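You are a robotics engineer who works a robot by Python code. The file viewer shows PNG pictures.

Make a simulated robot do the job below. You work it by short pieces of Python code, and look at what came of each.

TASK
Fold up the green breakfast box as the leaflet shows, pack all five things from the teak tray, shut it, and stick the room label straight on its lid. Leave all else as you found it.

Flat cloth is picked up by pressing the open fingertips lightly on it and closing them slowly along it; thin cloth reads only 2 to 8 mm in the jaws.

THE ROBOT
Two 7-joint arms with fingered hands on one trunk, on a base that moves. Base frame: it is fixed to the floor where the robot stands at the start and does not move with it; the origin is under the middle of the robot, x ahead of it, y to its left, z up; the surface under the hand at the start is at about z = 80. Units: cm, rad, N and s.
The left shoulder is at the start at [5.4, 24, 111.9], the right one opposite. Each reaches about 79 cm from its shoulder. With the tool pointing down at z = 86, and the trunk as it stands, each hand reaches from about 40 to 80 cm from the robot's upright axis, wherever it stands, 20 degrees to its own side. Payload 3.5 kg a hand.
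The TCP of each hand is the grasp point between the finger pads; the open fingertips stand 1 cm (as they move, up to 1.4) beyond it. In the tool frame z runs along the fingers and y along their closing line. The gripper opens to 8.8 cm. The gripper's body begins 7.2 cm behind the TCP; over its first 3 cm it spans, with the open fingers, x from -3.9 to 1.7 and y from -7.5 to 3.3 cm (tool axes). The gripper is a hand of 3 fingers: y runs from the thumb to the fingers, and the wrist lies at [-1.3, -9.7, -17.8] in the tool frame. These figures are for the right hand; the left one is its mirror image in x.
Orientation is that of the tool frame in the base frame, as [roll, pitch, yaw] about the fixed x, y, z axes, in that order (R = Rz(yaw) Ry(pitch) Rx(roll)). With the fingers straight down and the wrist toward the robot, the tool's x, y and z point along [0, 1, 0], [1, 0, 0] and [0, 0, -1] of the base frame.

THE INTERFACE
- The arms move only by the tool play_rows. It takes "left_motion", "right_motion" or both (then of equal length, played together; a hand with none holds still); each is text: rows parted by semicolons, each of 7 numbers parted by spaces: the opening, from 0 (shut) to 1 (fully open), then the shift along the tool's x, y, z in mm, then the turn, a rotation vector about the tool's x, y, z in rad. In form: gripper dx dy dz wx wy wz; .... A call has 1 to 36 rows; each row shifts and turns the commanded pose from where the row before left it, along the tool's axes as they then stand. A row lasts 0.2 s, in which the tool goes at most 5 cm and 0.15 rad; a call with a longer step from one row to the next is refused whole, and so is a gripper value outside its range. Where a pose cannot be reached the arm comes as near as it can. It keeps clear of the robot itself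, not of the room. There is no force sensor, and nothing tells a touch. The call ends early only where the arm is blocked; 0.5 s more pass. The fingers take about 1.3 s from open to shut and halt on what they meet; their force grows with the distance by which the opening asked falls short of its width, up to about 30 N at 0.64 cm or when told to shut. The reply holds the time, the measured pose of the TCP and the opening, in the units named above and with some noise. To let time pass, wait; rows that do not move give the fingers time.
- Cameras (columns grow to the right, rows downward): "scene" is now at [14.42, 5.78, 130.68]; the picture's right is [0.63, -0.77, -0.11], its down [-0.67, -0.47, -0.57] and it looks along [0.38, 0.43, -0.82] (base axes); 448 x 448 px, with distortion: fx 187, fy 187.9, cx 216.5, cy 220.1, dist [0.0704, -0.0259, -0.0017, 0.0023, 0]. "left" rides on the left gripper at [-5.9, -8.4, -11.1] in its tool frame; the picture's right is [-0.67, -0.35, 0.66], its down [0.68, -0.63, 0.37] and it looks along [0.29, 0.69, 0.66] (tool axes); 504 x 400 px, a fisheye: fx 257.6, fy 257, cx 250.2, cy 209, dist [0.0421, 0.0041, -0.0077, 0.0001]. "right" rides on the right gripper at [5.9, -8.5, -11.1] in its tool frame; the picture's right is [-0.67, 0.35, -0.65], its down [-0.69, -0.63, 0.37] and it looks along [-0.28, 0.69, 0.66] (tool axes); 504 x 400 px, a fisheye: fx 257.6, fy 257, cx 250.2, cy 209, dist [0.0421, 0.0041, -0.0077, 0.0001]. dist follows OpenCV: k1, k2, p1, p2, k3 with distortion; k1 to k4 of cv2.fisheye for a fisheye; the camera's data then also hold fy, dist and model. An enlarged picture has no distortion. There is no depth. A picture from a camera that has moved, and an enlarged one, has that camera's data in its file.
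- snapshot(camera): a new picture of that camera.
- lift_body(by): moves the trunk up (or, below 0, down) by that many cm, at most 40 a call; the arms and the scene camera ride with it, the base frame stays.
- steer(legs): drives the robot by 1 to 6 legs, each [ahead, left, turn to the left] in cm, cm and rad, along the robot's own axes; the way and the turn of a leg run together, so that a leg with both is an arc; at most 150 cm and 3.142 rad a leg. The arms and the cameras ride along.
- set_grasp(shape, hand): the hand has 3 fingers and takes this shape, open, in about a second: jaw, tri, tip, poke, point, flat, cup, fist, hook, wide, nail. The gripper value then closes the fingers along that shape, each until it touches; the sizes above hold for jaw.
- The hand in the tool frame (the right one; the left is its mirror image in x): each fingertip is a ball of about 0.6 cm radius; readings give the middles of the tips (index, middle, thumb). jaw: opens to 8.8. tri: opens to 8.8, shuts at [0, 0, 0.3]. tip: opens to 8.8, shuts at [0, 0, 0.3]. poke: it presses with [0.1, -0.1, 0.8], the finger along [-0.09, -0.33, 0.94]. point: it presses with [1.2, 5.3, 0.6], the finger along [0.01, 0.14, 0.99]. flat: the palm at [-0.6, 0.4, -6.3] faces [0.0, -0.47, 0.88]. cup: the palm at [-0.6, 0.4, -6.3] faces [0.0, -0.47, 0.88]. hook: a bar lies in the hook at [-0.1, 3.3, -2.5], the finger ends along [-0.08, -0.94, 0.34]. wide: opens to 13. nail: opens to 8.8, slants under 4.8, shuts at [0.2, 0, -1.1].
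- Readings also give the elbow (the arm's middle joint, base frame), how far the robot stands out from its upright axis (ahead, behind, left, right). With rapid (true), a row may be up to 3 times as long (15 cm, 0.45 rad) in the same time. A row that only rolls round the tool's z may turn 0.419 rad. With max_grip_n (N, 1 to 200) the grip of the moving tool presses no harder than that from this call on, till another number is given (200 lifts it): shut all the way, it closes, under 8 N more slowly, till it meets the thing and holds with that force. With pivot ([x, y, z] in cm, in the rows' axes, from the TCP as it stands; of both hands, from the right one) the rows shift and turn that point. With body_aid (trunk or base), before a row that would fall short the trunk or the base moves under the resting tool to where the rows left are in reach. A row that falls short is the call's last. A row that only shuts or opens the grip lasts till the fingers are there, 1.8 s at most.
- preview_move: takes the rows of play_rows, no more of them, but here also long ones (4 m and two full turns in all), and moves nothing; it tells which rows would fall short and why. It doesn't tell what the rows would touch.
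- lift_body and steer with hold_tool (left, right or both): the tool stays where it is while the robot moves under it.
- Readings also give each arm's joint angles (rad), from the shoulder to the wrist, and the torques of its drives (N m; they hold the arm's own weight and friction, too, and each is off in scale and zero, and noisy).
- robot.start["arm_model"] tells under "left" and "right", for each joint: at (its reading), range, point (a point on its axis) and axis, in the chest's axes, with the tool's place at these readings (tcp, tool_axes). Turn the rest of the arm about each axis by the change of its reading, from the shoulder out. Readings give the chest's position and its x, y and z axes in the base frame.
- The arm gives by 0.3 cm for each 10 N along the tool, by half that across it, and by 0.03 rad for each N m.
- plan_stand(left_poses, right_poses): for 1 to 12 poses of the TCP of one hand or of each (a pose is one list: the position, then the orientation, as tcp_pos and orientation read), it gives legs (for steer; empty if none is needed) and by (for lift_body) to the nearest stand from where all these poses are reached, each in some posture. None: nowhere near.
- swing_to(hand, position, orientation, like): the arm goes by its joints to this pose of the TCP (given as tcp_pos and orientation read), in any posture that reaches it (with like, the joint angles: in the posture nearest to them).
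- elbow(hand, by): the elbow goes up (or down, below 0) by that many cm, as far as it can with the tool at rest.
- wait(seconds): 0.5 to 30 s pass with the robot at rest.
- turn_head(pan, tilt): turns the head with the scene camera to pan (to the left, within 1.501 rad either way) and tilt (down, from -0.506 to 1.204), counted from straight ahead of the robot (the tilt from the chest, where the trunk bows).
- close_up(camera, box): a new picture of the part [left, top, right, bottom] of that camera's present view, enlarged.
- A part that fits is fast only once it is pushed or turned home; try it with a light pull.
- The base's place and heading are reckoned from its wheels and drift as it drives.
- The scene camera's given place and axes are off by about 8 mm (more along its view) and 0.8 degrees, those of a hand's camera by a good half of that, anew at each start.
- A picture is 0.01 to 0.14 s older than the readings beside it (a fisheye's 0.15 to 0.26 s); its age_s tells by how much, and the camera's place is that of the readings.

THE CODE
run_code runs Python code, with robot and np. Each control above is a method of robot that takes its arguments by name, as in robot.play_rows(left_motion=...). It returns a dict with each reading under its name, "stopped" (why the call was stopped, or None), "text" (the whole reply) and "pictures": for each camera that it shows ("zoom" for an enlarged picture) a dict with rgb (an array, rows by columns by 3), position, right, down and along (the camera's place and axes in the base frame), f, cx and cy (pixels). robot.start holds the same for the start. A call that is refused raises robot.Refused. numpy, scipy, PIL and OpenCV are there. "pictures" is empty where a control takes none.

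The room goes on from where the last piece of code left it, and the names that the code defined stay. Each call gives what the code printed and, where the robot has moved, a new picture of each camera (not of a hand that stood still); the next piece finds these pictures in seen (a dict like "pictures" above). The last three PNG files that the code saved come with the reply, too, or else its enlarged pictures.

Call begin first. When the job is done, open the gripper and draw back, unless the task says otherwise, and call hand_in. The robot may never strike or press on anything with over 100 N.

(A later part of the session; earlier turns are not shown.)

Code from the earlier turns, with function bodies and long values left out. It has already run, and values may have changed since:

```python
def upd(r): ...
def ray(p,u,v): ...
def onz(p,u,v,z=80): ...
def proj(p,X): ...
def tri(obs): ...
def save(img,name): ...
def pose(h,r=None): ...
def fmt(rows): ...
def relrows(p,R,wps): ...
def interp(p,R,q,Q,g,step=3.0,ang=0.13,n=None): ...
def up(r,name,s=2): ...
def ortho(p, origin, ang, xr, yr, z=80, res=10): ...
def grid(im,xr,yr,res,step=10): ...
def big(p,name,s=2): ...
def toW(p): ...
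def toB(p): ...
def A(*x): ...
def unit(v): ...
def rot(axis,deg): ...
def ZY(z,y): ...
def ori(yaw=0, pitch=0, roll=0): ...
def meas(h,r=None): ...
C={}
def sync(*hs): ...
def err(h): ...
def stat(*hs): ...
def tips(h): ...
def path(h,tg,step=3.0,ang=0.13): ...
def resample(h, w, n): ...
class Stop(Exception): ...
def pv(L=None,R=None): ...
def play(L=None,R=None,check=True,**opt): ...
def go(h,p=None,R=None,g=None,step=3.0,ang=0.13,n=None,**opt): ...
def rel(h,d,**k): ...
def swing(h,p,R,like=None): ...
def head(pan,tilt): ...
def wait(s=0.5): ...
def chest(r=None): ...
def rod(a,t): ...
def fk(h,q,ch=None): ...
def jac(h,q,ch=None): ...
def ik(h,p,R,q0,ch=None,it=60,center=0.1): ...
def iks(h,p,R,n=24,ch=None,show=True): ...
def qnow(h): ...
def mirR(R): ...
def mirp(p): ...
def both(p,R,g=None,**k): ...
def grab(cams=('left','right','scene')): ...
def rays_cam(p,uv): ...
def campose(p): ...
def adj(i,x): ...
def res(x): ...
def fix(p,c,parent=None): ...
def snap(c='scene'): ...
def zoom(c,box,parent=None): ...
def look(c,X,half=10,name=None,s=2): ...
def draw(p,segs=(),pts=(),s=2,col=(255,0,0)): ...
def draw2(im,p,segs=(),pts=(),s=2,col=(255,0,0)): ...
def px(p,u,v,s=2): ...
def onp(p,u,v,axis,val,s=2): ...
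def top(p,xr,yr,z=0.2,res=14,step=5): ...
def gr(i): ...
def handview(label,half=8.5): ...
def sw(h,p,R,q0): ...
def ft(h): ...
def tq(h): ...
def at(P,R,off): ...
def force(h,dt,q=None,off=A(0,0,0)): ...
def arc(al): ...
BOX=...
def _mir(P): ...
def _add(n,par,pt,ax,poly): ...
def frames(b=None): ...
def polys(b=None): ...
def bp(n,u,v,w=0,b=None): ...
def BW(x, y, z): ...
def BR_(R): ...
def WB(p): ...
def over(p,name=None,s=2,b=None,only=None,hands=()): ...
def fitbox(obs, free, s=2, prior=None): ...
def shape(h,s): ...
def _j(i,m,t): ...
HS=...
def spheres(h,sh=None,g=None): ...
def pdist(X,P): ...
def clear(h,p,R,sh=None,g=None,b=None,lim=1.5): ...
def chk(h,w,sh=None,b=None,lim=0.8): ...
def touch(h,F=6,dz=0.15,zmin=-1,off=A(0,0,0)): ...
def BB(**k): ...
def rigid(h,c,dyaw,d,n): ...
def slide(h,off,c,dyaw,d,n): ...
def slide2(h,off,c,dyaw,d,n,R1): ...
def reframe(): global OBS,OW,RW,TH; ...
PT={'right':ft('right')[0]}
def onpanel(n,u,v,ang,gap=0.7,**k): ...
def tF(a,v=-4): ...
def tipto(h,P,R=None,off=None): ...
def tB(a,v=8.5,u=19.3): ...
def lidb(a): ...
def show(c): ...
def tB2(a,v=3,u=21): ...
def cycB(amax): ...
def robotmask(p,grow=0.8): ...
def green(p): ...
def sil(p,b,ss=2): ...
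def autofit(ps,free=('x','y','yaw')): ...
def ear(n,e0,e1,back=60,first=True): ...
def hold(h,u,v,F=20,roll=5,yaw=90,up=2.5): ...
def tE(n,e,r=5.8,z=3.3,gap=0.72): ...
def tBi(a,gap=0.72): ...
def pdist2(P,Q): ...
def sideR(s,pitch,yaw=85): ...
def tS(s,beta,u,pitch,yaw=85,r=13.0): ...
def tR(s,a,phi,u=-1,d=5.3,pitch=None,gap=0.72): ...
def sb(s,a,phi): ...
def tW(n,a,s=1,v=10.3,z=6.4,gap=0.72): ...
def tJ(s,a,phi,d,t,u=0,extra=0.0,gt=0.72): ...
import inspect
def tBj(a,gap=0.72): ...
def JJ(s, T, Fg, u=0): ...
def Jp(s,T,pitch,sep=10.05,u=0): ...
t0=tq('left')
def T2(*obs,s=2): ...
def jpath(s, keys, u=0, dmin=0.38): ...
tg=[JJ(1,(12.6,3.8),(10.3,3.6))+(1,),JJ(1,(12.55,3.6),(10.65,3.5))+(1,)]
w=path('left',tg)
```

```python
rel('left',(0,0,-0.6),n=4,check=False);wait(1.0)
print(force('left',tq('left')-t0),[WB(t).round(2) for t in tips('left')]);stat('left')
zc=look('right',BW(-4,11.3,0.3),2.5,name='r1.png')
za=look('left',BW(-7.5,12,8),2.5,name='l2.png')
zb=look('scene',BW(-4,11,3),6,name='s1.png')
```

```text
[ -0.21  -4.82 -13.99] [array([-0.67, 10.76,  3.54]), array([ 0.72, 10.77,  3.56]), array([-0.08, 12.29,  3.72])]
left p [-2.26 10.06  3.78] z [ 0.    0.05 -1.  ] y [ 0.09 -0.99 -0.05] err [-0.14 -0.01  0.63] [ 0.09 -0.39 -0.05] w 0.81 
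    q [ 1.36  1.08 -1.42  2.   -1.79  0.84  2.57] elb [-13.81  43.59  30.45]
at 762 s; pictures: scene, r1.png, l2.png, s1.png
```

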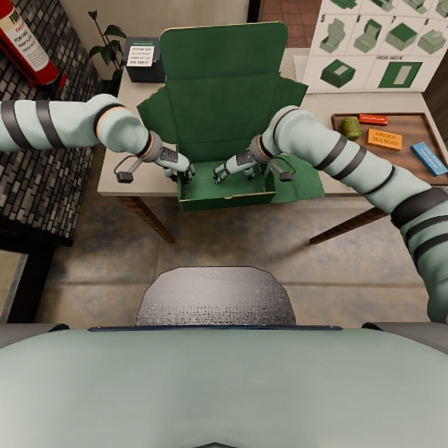

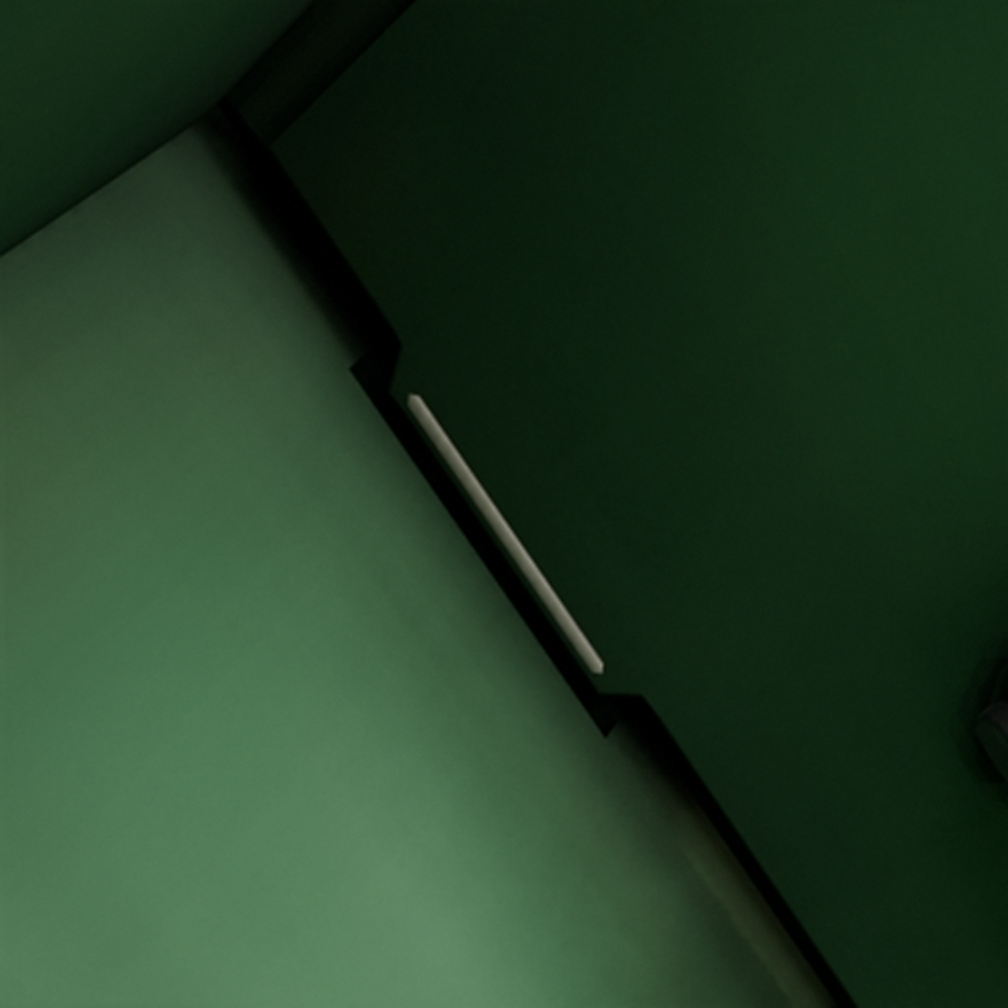

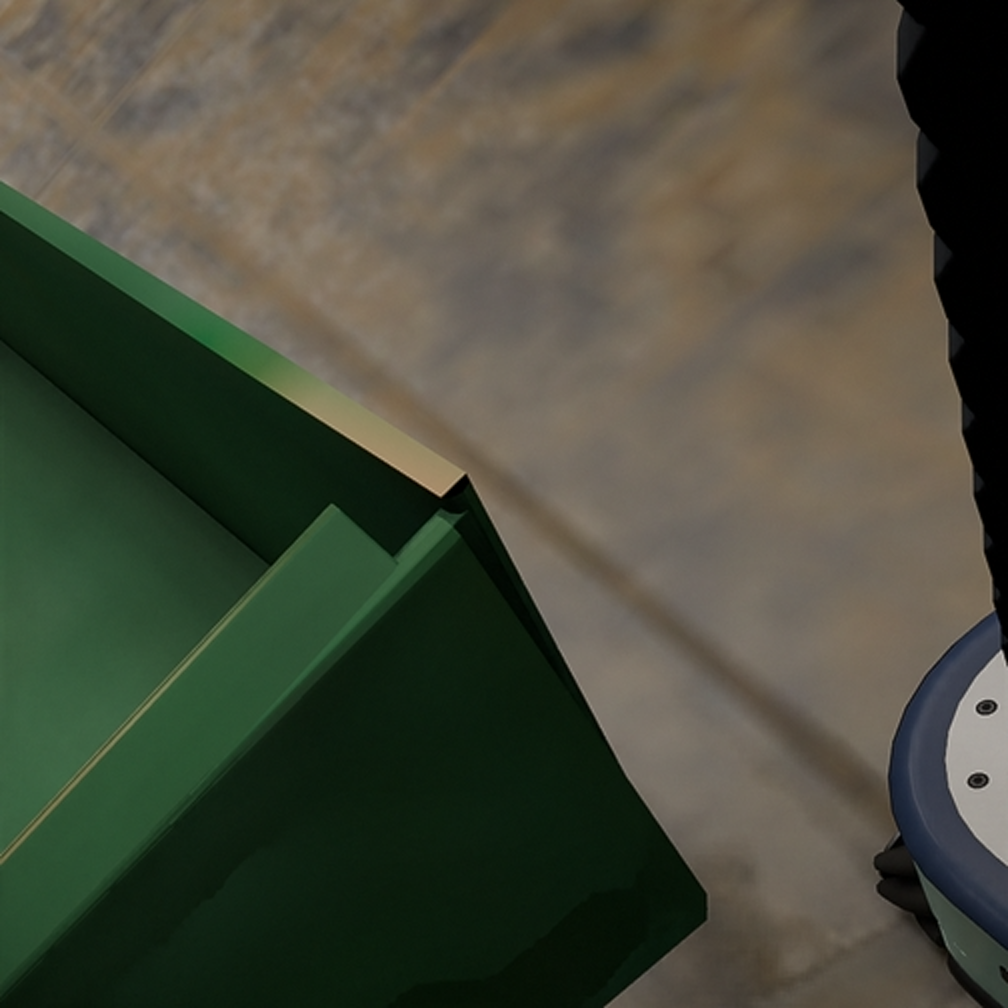

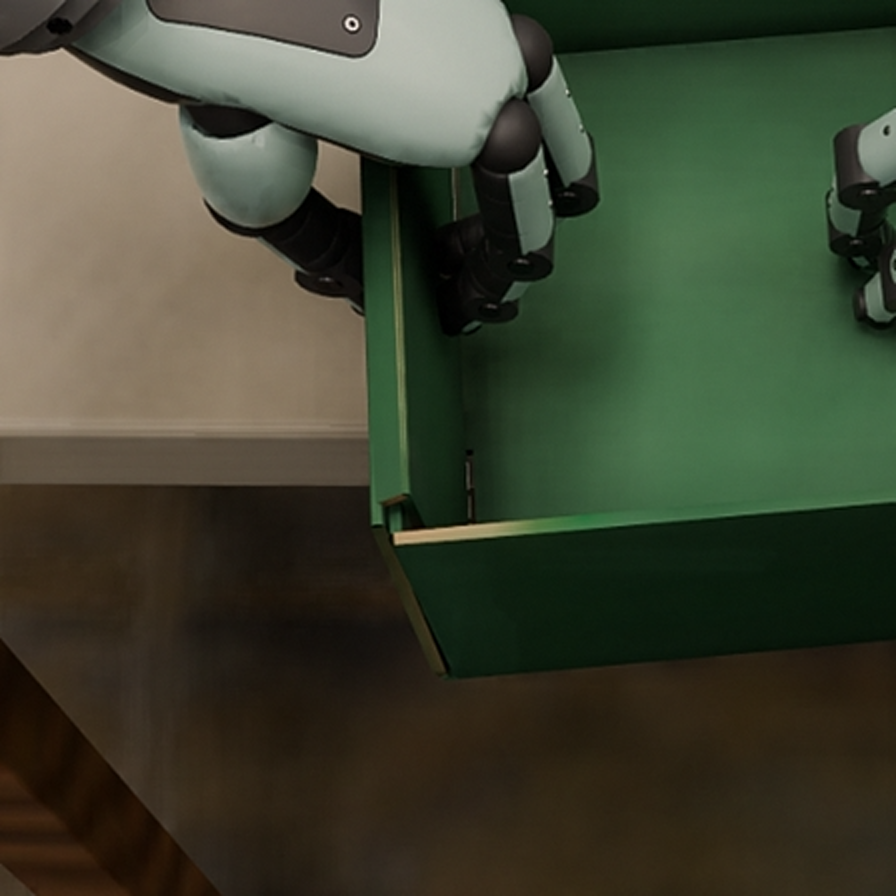

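```python
rel('left',(0,0,0.55),n=2,check=False)
go('left',g=0.19,n=2,check=False);wait(1.5)
print(force('left',tq('left')-t0),[WB(t).round(2) for t in tips('left')]);stat('left')
zc=look('right',BW(-4,11.3,0.3),2.5,name='r1.png')
za=look('left',BW(-7.5,12,8),2.5,name='l2.png')
zb=look('scene',BW(-4,11,3),6,name='s1.png')
```

```text
[ 2.03 -1.18 -0.18] [array([-0.71, 10.02,  3.57]), array([ 0.65, 10.11,  3.52]), array([-0.22, 12.46,  3.75])]
left p [-2.31  9.84  3.84] z [-0.    0.06 -1.  ] y [ 0.09 -0.99 -0.06] err [-0.19 -0.22  0.14] [ 0.19 -0.21 -0.05] w 1.67 
    q [ 1.36  1.08 -1.42  2.   -1.78  0.85  2.57] elb [-13.64  43.38  30.43]
at 771 s; pictures: scene, left, r1.png, l2.png, s1.png
```

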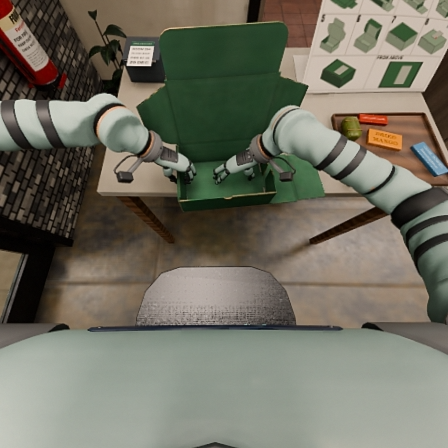

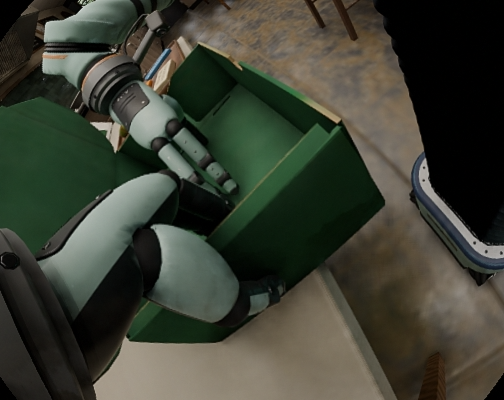

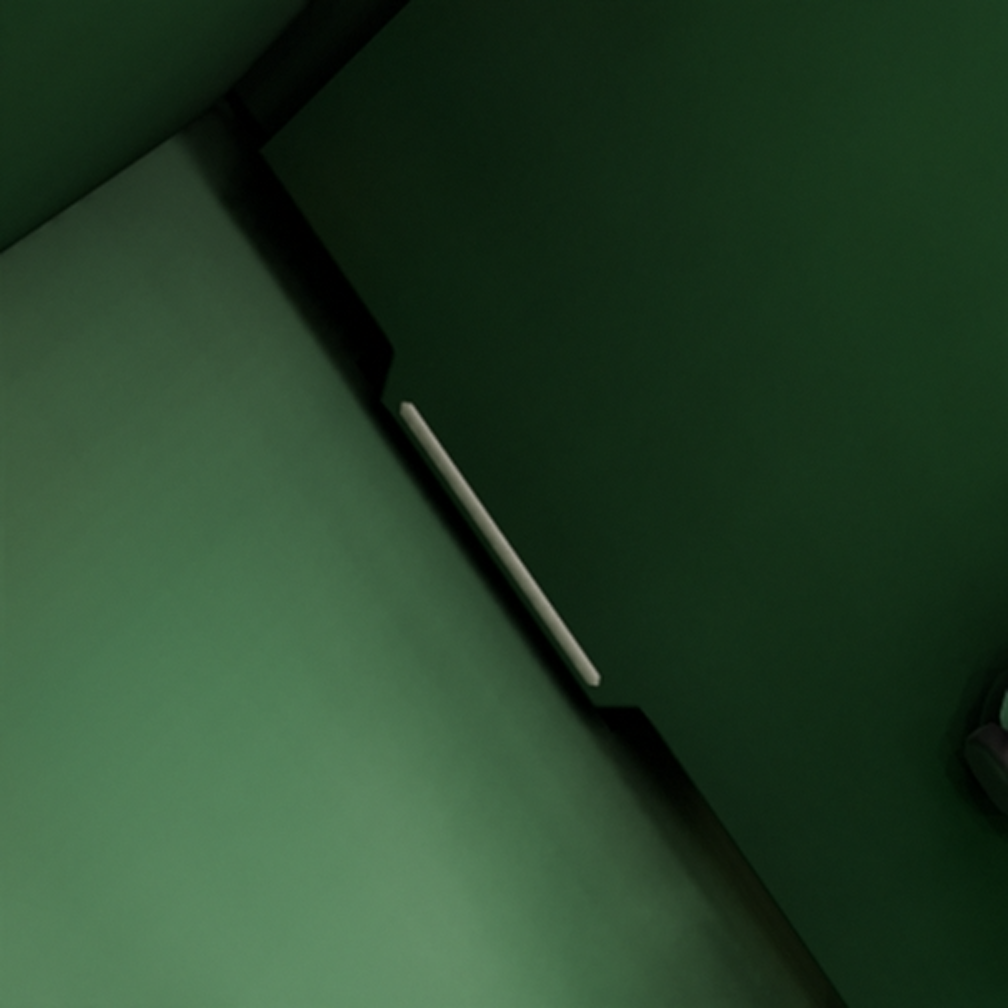

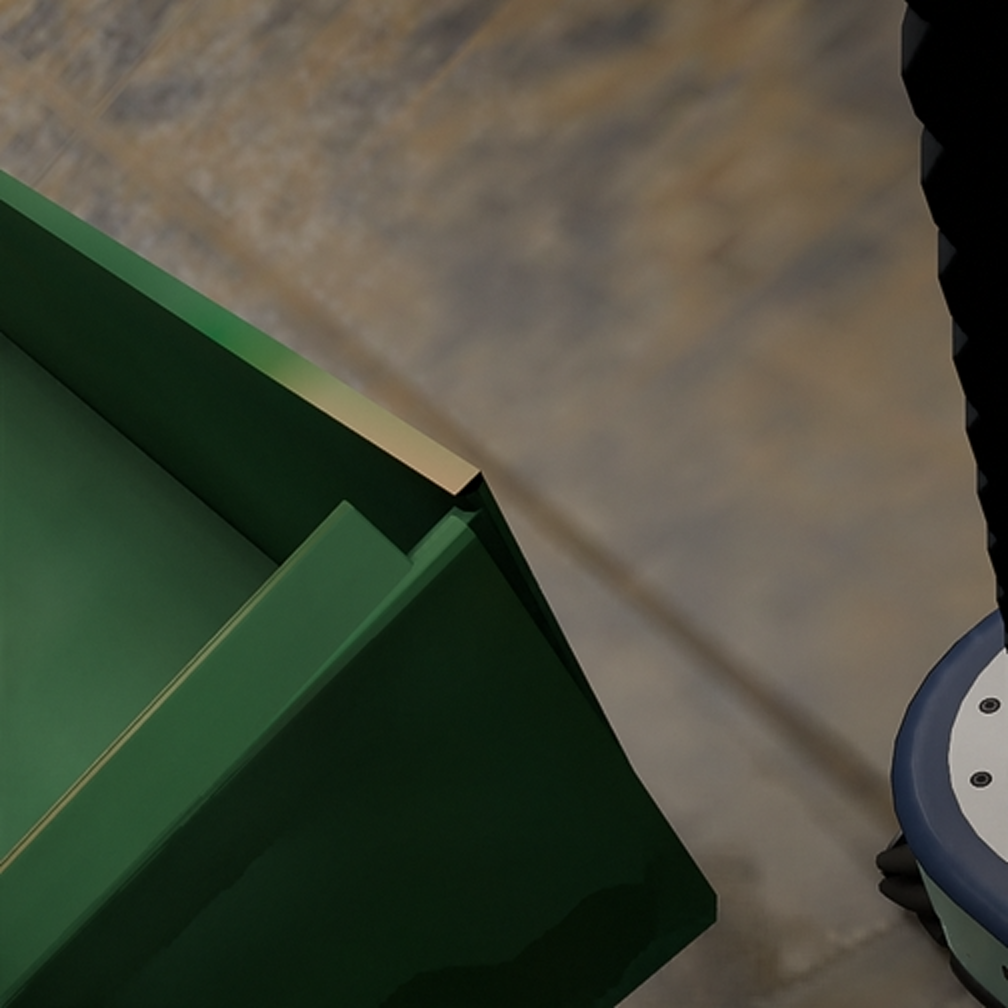

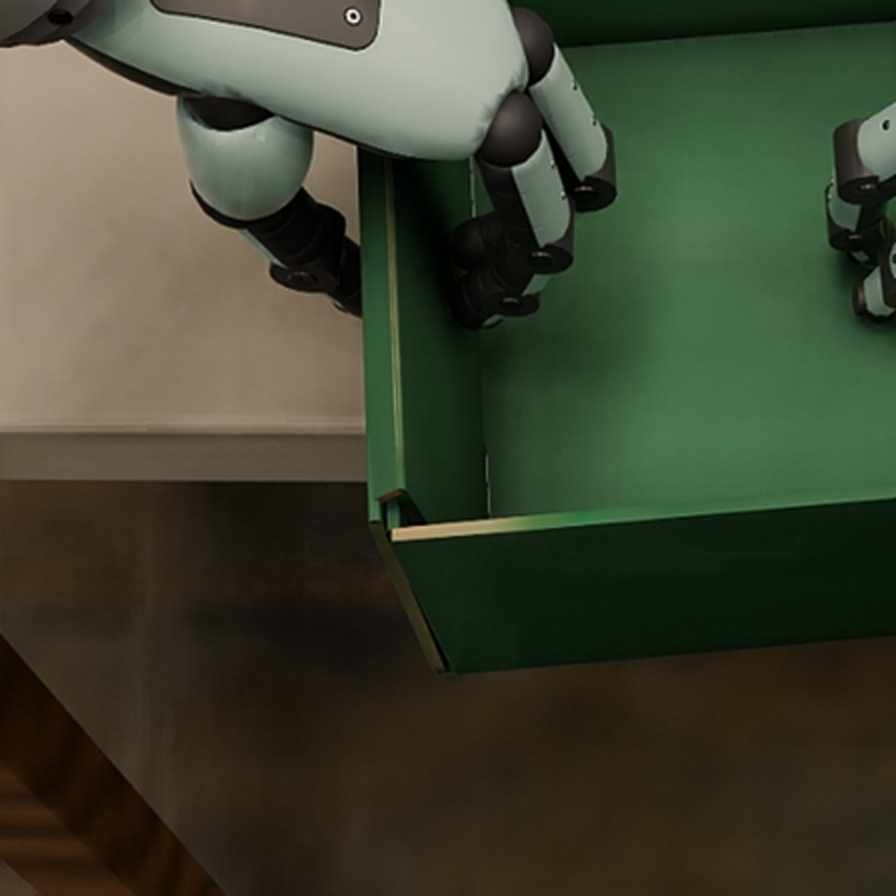

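```python
go('left',*JJ(1,(12.95,3.5),(10.03,3.5))[:2],n=2,check=False);wait(0.5);t1=tq('left')
for z in np.arange(3.2,1.0,-0.3):
    go('left',*JJ(1,(12.95,z),(10.03,z))[:2],n=1,check=False)
    f=force('left',tq('left')-t1);print(round(z,2),f.round(1),err('left')[0].round(2),WB(meas('left')[0]).round(2))
    if f[2]<-7: break
zc=look('right',BW(-1,11.3,5),6,name='r1.png')
za=look('left',BW(-3,12,8),6,name='l2.png')
zb=look('scene',BW(-4,11,3),6,name='s1.png')
```

```text
3.2 [ 0.3 -0.5 -2.8] [-0.1  -0.15  0.25] [-0.11 11.33  3.65]
2.9 [ 0.1  0.1 -1.6] [-0.26 -0.04  0.13] [-0.27 11.45  3.23]
2.6 [-0.   0.7 -0.9] [-0.19 -0.11  0.23] [-0.2  11.38  3.03]
2.3 [-0.1  0.4 -2. ] [-0.09  0.07  0.05] [-0.09 11.54  2.55]
2.0 [-0.2  0.1 -2.3] [-0.31 -0.02  0.18] [-0.31 11.47  2.38]
1.7 [ 0.3 -0.6 -3. ] [-0.22 -0.06  0.25] [-0.22 11.42  2.15]
1.4 [-0.1  0.9 -1.2] [-0.14 -0.    0.19] [-0.14 11.48  1.79]
1.1 [-0.1  0.5 -1.4] [-0.22 -0.25  0.14] [-0.24 11.24  1.44]
at 783 s; pictures: scene, left, r1.png, l2.png, s1.png
```

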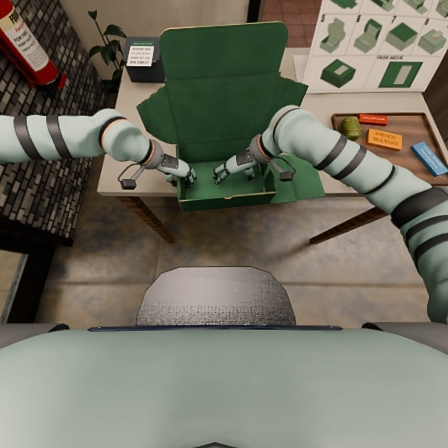

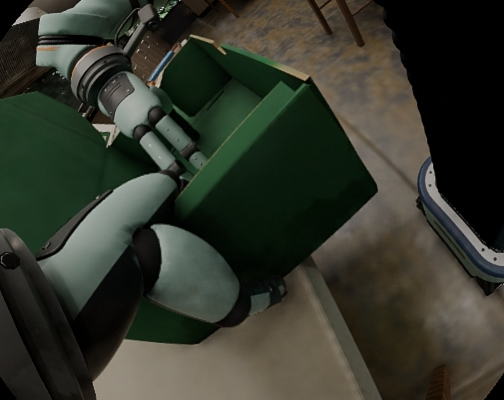

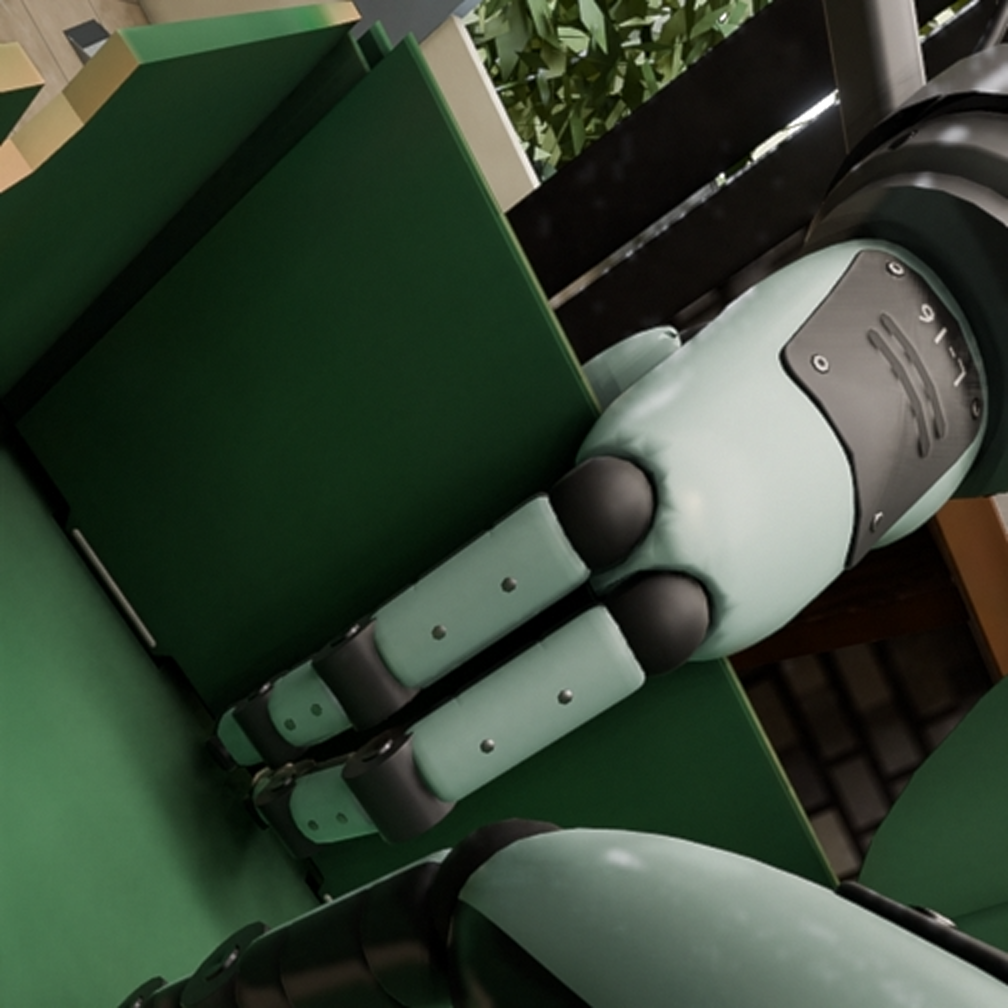

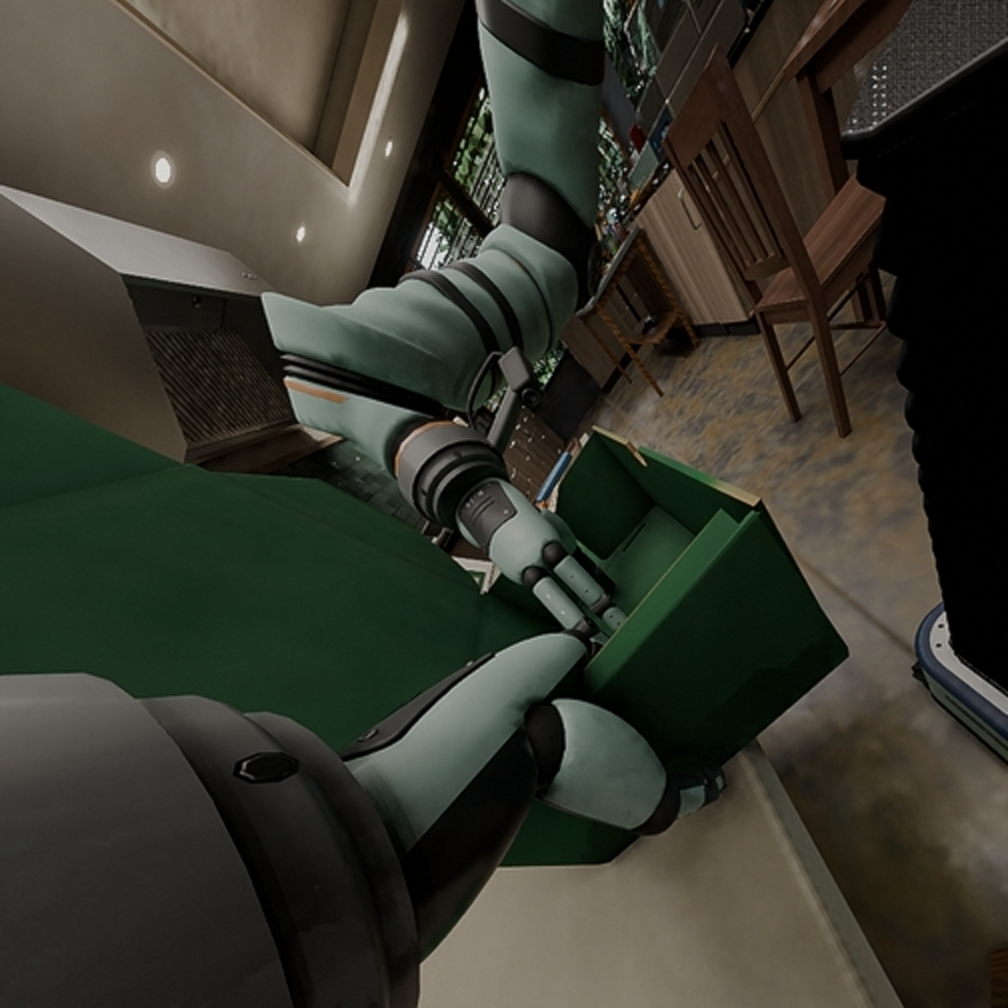

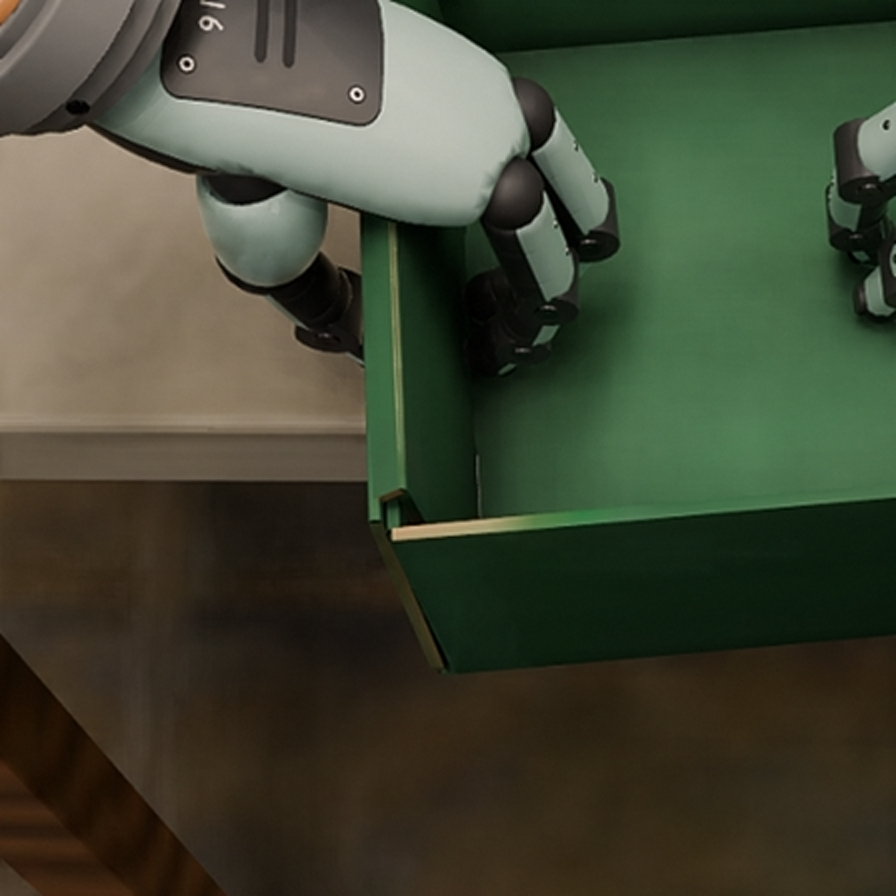

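```python
def JC(s,v,z,pitch,u=0):
    R=Jp(s,(12,4),pitch,u=u)[1];return (BW(u,s*v,z),R)
go('left',*JC(1,11.5,2.2,0),n=2,check=False)
for pt in [5,10,15,20,24]:
    go('left',*JC(1,11.5,2.2,pt),n=2,check=False)
    f=force('left',tq('left')-t1);print(pt,f.round(1),err('left')[0].round(2),WB(meas('left')[0]).round(2))
    if f[2]<-5 or abs(f[1])>6: break
print([WB(t).round(2) for t in tips('left')])
zc=look('right',BW(-1,11.3,5),6,name='r1.png')
za=snap('left');big(za,'l2.png')
zb=look('scene',BW(-4,11,3),6,name='s1.png')
```

```text
5 [ 0.2  0.5 -1. ] [-0.06 -0.06  0.07] [-0.07 11.45  2.27]
10 [-1.   0.4 -0.5] [-0.08 -0.05  0.11] [-0.09 11.46  2.31]
15 [-0.7  2.9 -1.5] [-0.09 -0.06  0.1 ] [-0.09 11.45  2.3 ]
20 [-1.   7.4 -2.4] [ 0.01 -0.26  0.27] [-0.02 11.24  2.47]
[array([-0.63,  9.99,  2.65]), array([ 0.92, 10.02,  2.64]), array([-0.02, 12.51,  1.9 ])]
at 792 s; pictures: scene, left, r1.png, l2.png, s1.png
```

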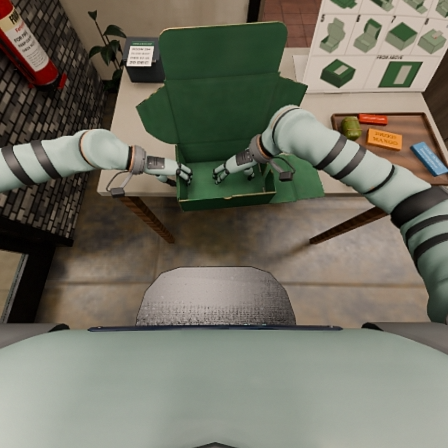

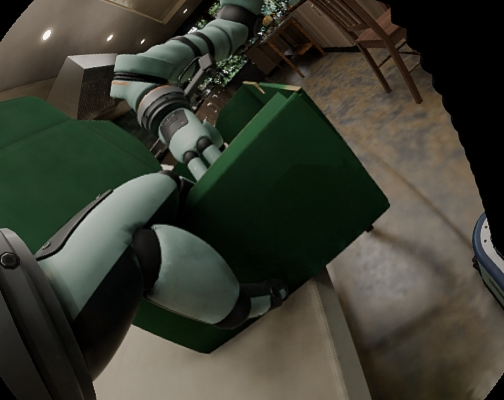

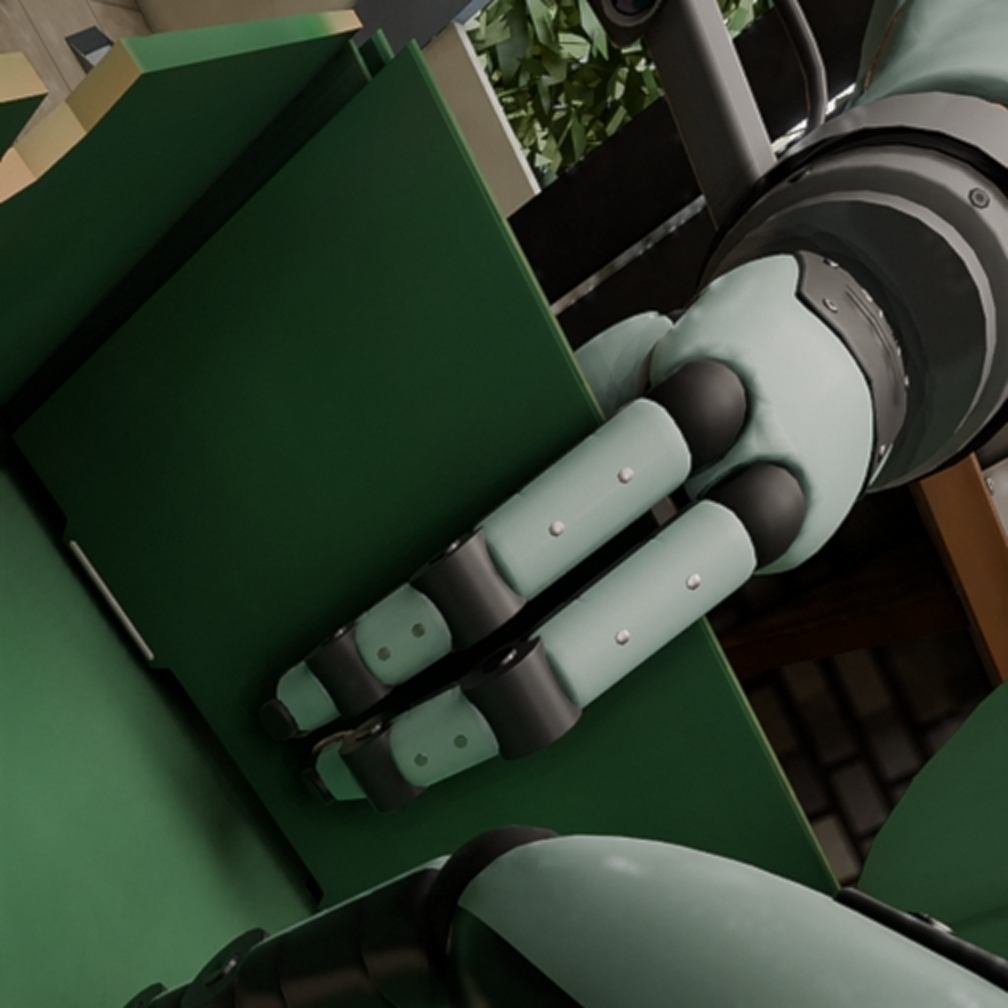

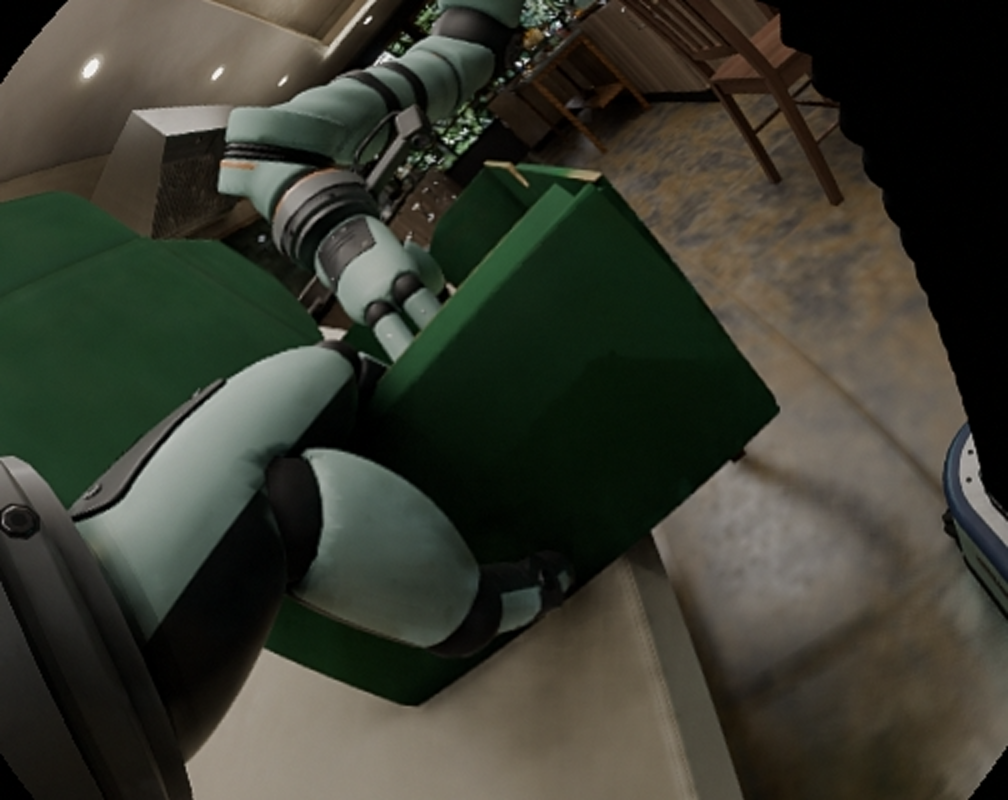

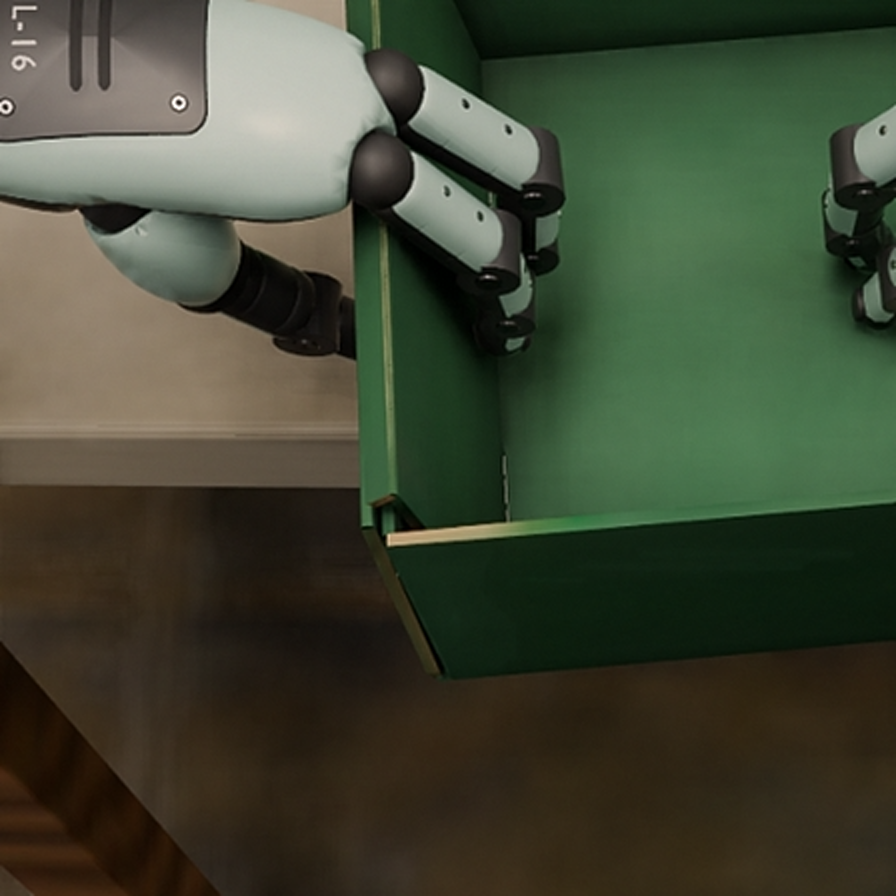

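```python
play(L=path('left',[JC(1,11.5,2.6,10)+(0.19,2),JC(1,11.5,2.6,0)+(0.19,2)]),check=False)
play(L=path('left',[JC(1,11.5,2.6,0,u=-3.6)+(0.19,6)]))
go('left',g=0.0,n=1,check=False,max_grip_n=8);wait(1.0)
print([WB(t).round(2) for t in tips('left')]);stat()
zc=look('right',BW(-1,11.3,4),7,name='r1.png')
print(HS.keys() if isinstance(HS,dict) else HS)
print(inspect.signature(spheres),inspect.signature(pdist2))
```

```text
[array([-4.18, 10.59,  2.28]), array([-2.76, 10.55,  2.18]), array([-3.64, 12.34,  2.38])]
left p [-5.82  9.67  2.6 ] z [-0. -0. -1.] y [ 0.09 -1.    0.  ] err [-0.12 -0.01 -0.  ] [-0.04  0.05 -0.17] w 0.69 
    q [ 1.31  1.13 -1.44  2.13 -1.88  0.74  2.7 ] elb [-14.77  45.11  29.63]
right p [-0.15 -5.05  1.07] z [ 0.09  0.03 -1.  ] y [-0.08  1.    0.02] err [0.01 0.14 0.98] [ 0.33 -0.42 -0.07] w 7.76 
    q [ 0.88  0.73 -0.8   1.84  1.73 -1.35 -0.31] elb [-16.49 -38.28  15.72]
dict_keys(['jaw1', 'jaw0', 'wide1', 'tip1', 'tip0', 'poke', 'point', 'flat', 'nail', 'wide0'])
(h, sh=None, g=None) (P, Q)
at 800 s; pictures: scene, left, r1.png
```

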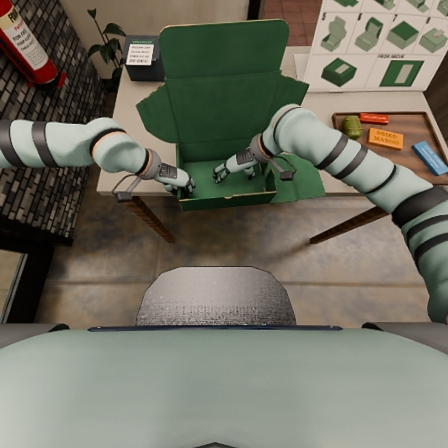

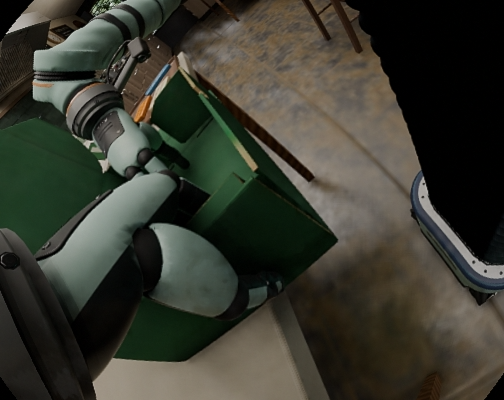

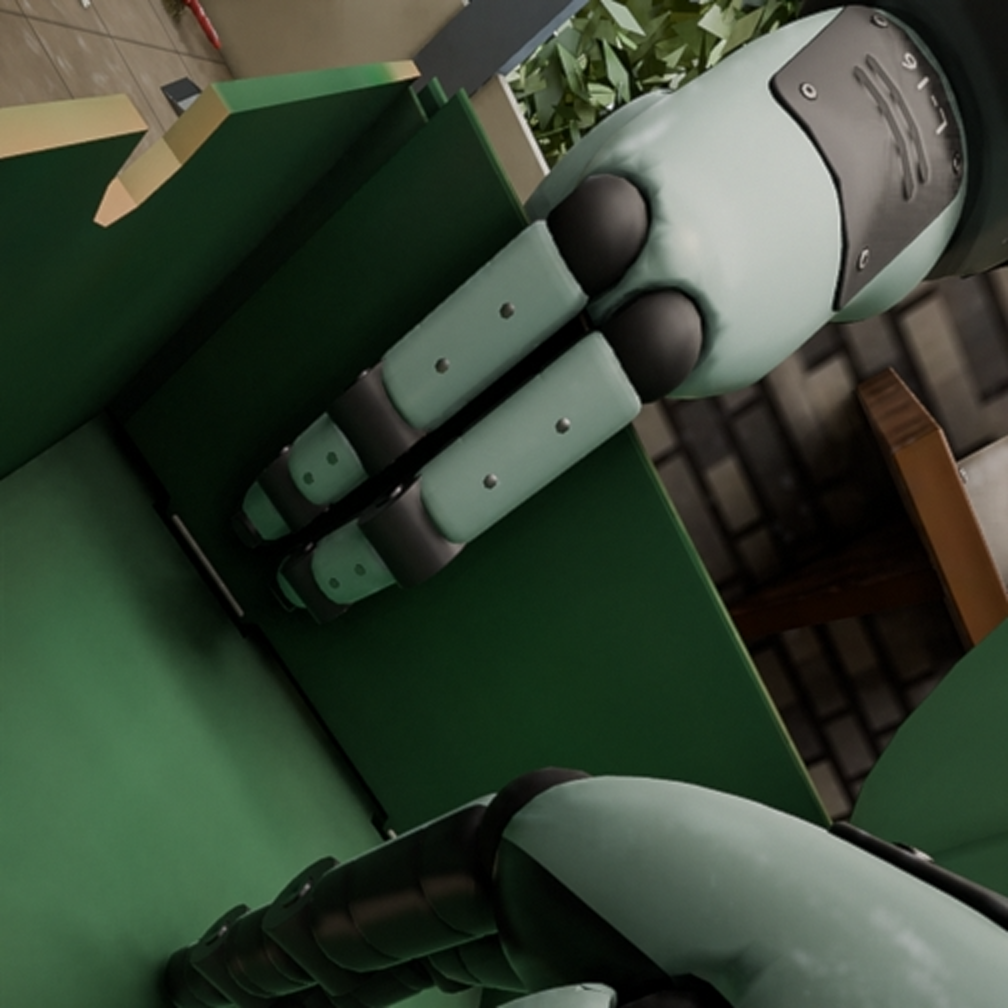

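```python
rel('right',(0,0,0.9),n=3,check=False);rel('right',(0,0,2),n=2,check=False)
rel('right',(0,0,9),check=True)
shape('right','poke');PT['right']=ft('right')[0];print(ft('right'))
sp=spheres('left');print(type(sp),sp[:3])
def hsph(h,p,R,sh=None,g=None):
    out=[]
    for e in spheres(h,sh,g):
        out.append(e)
    return out
```

```text
[[ 0.23  0.35  0.27]
 [-0.81 -0.21 -3.45]
 [ 0.91  0.23 -3.26]]
<class 'numpy.ndarray'> [[-0.5   2.7  -6.8   0.8   3.  ]
 [-0.5   2.65 -5.83  0.69  0.  ]
 [-0.5   2.6  -4.85  0.69  0.  ]]
at 806 s; pictures: scene, right
```

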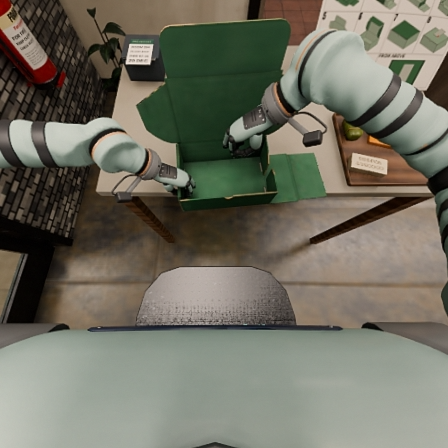

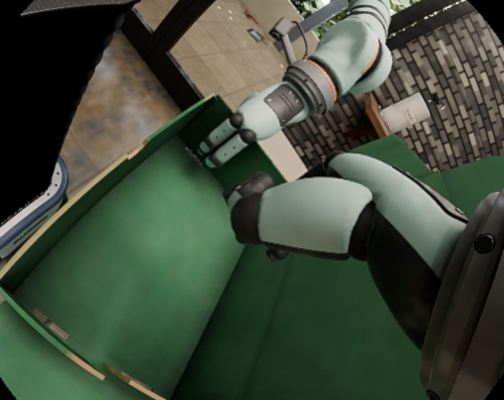

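```python
def hh(pl,Rl,pr,Rr):
    a=spheres('left');b=spheres('right')
    Pa=pl+a[:,:3]@Rl.T;Pb=pr+b[:,:3]@Rr.T
    d=np.linalg.norm(Pa[:,None]-Pb[None],axis=2)-a[:,3][:,None]-b[:,3][None]
    return round(float(d.min()),2)
BOX.update(L=90,L1=72,L2=108)
def tP(s,z,u=3.3,v=11.25,yaw=80,pitch=20):
    h='right' if s>0 else 'left'   # the other hand presses
    R=BR_(ori(s*yaw,pitch));return (at(BW(u,s*v,z),R,PT[h]),R,1)
for yaw in [90,80,70]:
  for pitch in [10,20,30]:
    p,R,_=tP(1,8.6,yaw=yaw,pitch=pitch)
    q=ik('right',p,R,qnow('right'))
    print(yaw,pitch,hh(*C['left'],p,R),clear('right',p,R,lim=1.0),np.round(q[0],2) if isinstance(q,tuple) else np.round(q,2))
```

```text
90 10 2.9 {'BL:idx': 0.6, 'L:idx': 0.3, 'L1:idx': -0.3, 'L2:idx': -0.3, 'LID:wrist': -0.6, 'T:wrist': -0.8} [ 1.16  0.39 -0.82  1.55  1.81 -1.36 -0.17]
90 20 3.03 {'BL:idx': 0.5, 'L:idx': 0.3, 'L1:idx': -0.3, 'L2:idx': -0.3, 'LID:wrist': -0.9, 'T:wrist': -0.7} [ 1.03  0.36 -0.7   1.57  1.82 -1.3  -0.33]
90 30 3.18 {'BL:idx': 0.5, 'L:idx': 0.3, 'L1:idx': -0.3, 'L2:idx': -0.3, 'LID:wrist': -1.0, 'T:wrist': 0.9} [ 0.9   0.3  -0.58  1.55  1.88 -1.28 -0.5 ]
80 10 2.75 {'BL:idx': 0.6, 'L:idx': 0.3, 'L1:idx': -0.3, 'L2:idx': -0.3} [ 1.17  0.45 -0.9   1.66  1.63 -1.22  0.05]
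80 20 2.76 {'BL:idx': 0.5, 'L:idx': 0.3, 'L1:idx': -0.3, 'L2:idx': -0.3} [ 1.03  0.44 -0.8   1.7   1.61 -1.1  -0.11]
80 30 2.77 {'BL:idx': 0.5, 'L:idx': 0.3, 'L1:idx': -0.3, 'L2:idx': -0.3} [ 0.89  0.41 -0.7   1.7   1.66 -1.02 -0.33]
70 10 2.46 {'BL:idx': 0.6, 'L:idx': 0.3, 'L1:idx': -0.3, 'L2:idx': -0.3} [ 1.18  0.49 -0.95  1.76  1.43 -1.16  0.34]
70 20 2.37 {'BL:idx': 0.6, 'L:idx': 0.3, 'L1:idx': -0.3, 'L2:idx': -0.3} [ 1.03  0.49 -0.86  1.81  1.35 -1.02  0.19]
70 30 2.34 {'BL:idx': 0.5, 'L:idx': 0.3, 'L1:idx': -0.3, 'L2:idx': -0.3} [ 0.88  0.47 -0.78  1.82  1.33 -0.86 -0.02]
at 806 s; pictures: none, as the robot has not moved
```

```python
w=path('right',[tP(1,12.5,v=6,yaw=75),tP(1,11,yaw=75),tP(1,9.8,yaw=75)])
chk('right',w,lim=0.5);play(R=w);wait(0.5)
print([WB(t).round(2) for t in tips('right')],[WB(t).round(2) for t in tips('left')])
zc=look('right',BW(2,11.3,5),6,name='r1.png')
za=look('left',BW(2,11.5,8),4,name='l2.png')
zb=look('scene',BW(1,11,7),6,name='s1.png')
```

```text
clear right {}
[array([ 3.48, 10.83,  9.74]), array([ 3.81,  8.8 , 13.49]), array([ 2.8 ,  9.38, 12.9 ])] [array([-4.05, 10.35,  2.26]), array([-2.65, 10.36,  2.21]), array([-3.46, 12.14,  2.47])]
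at 809 s; pictures: scene, right, r1.png, l2.png, s1.png
```

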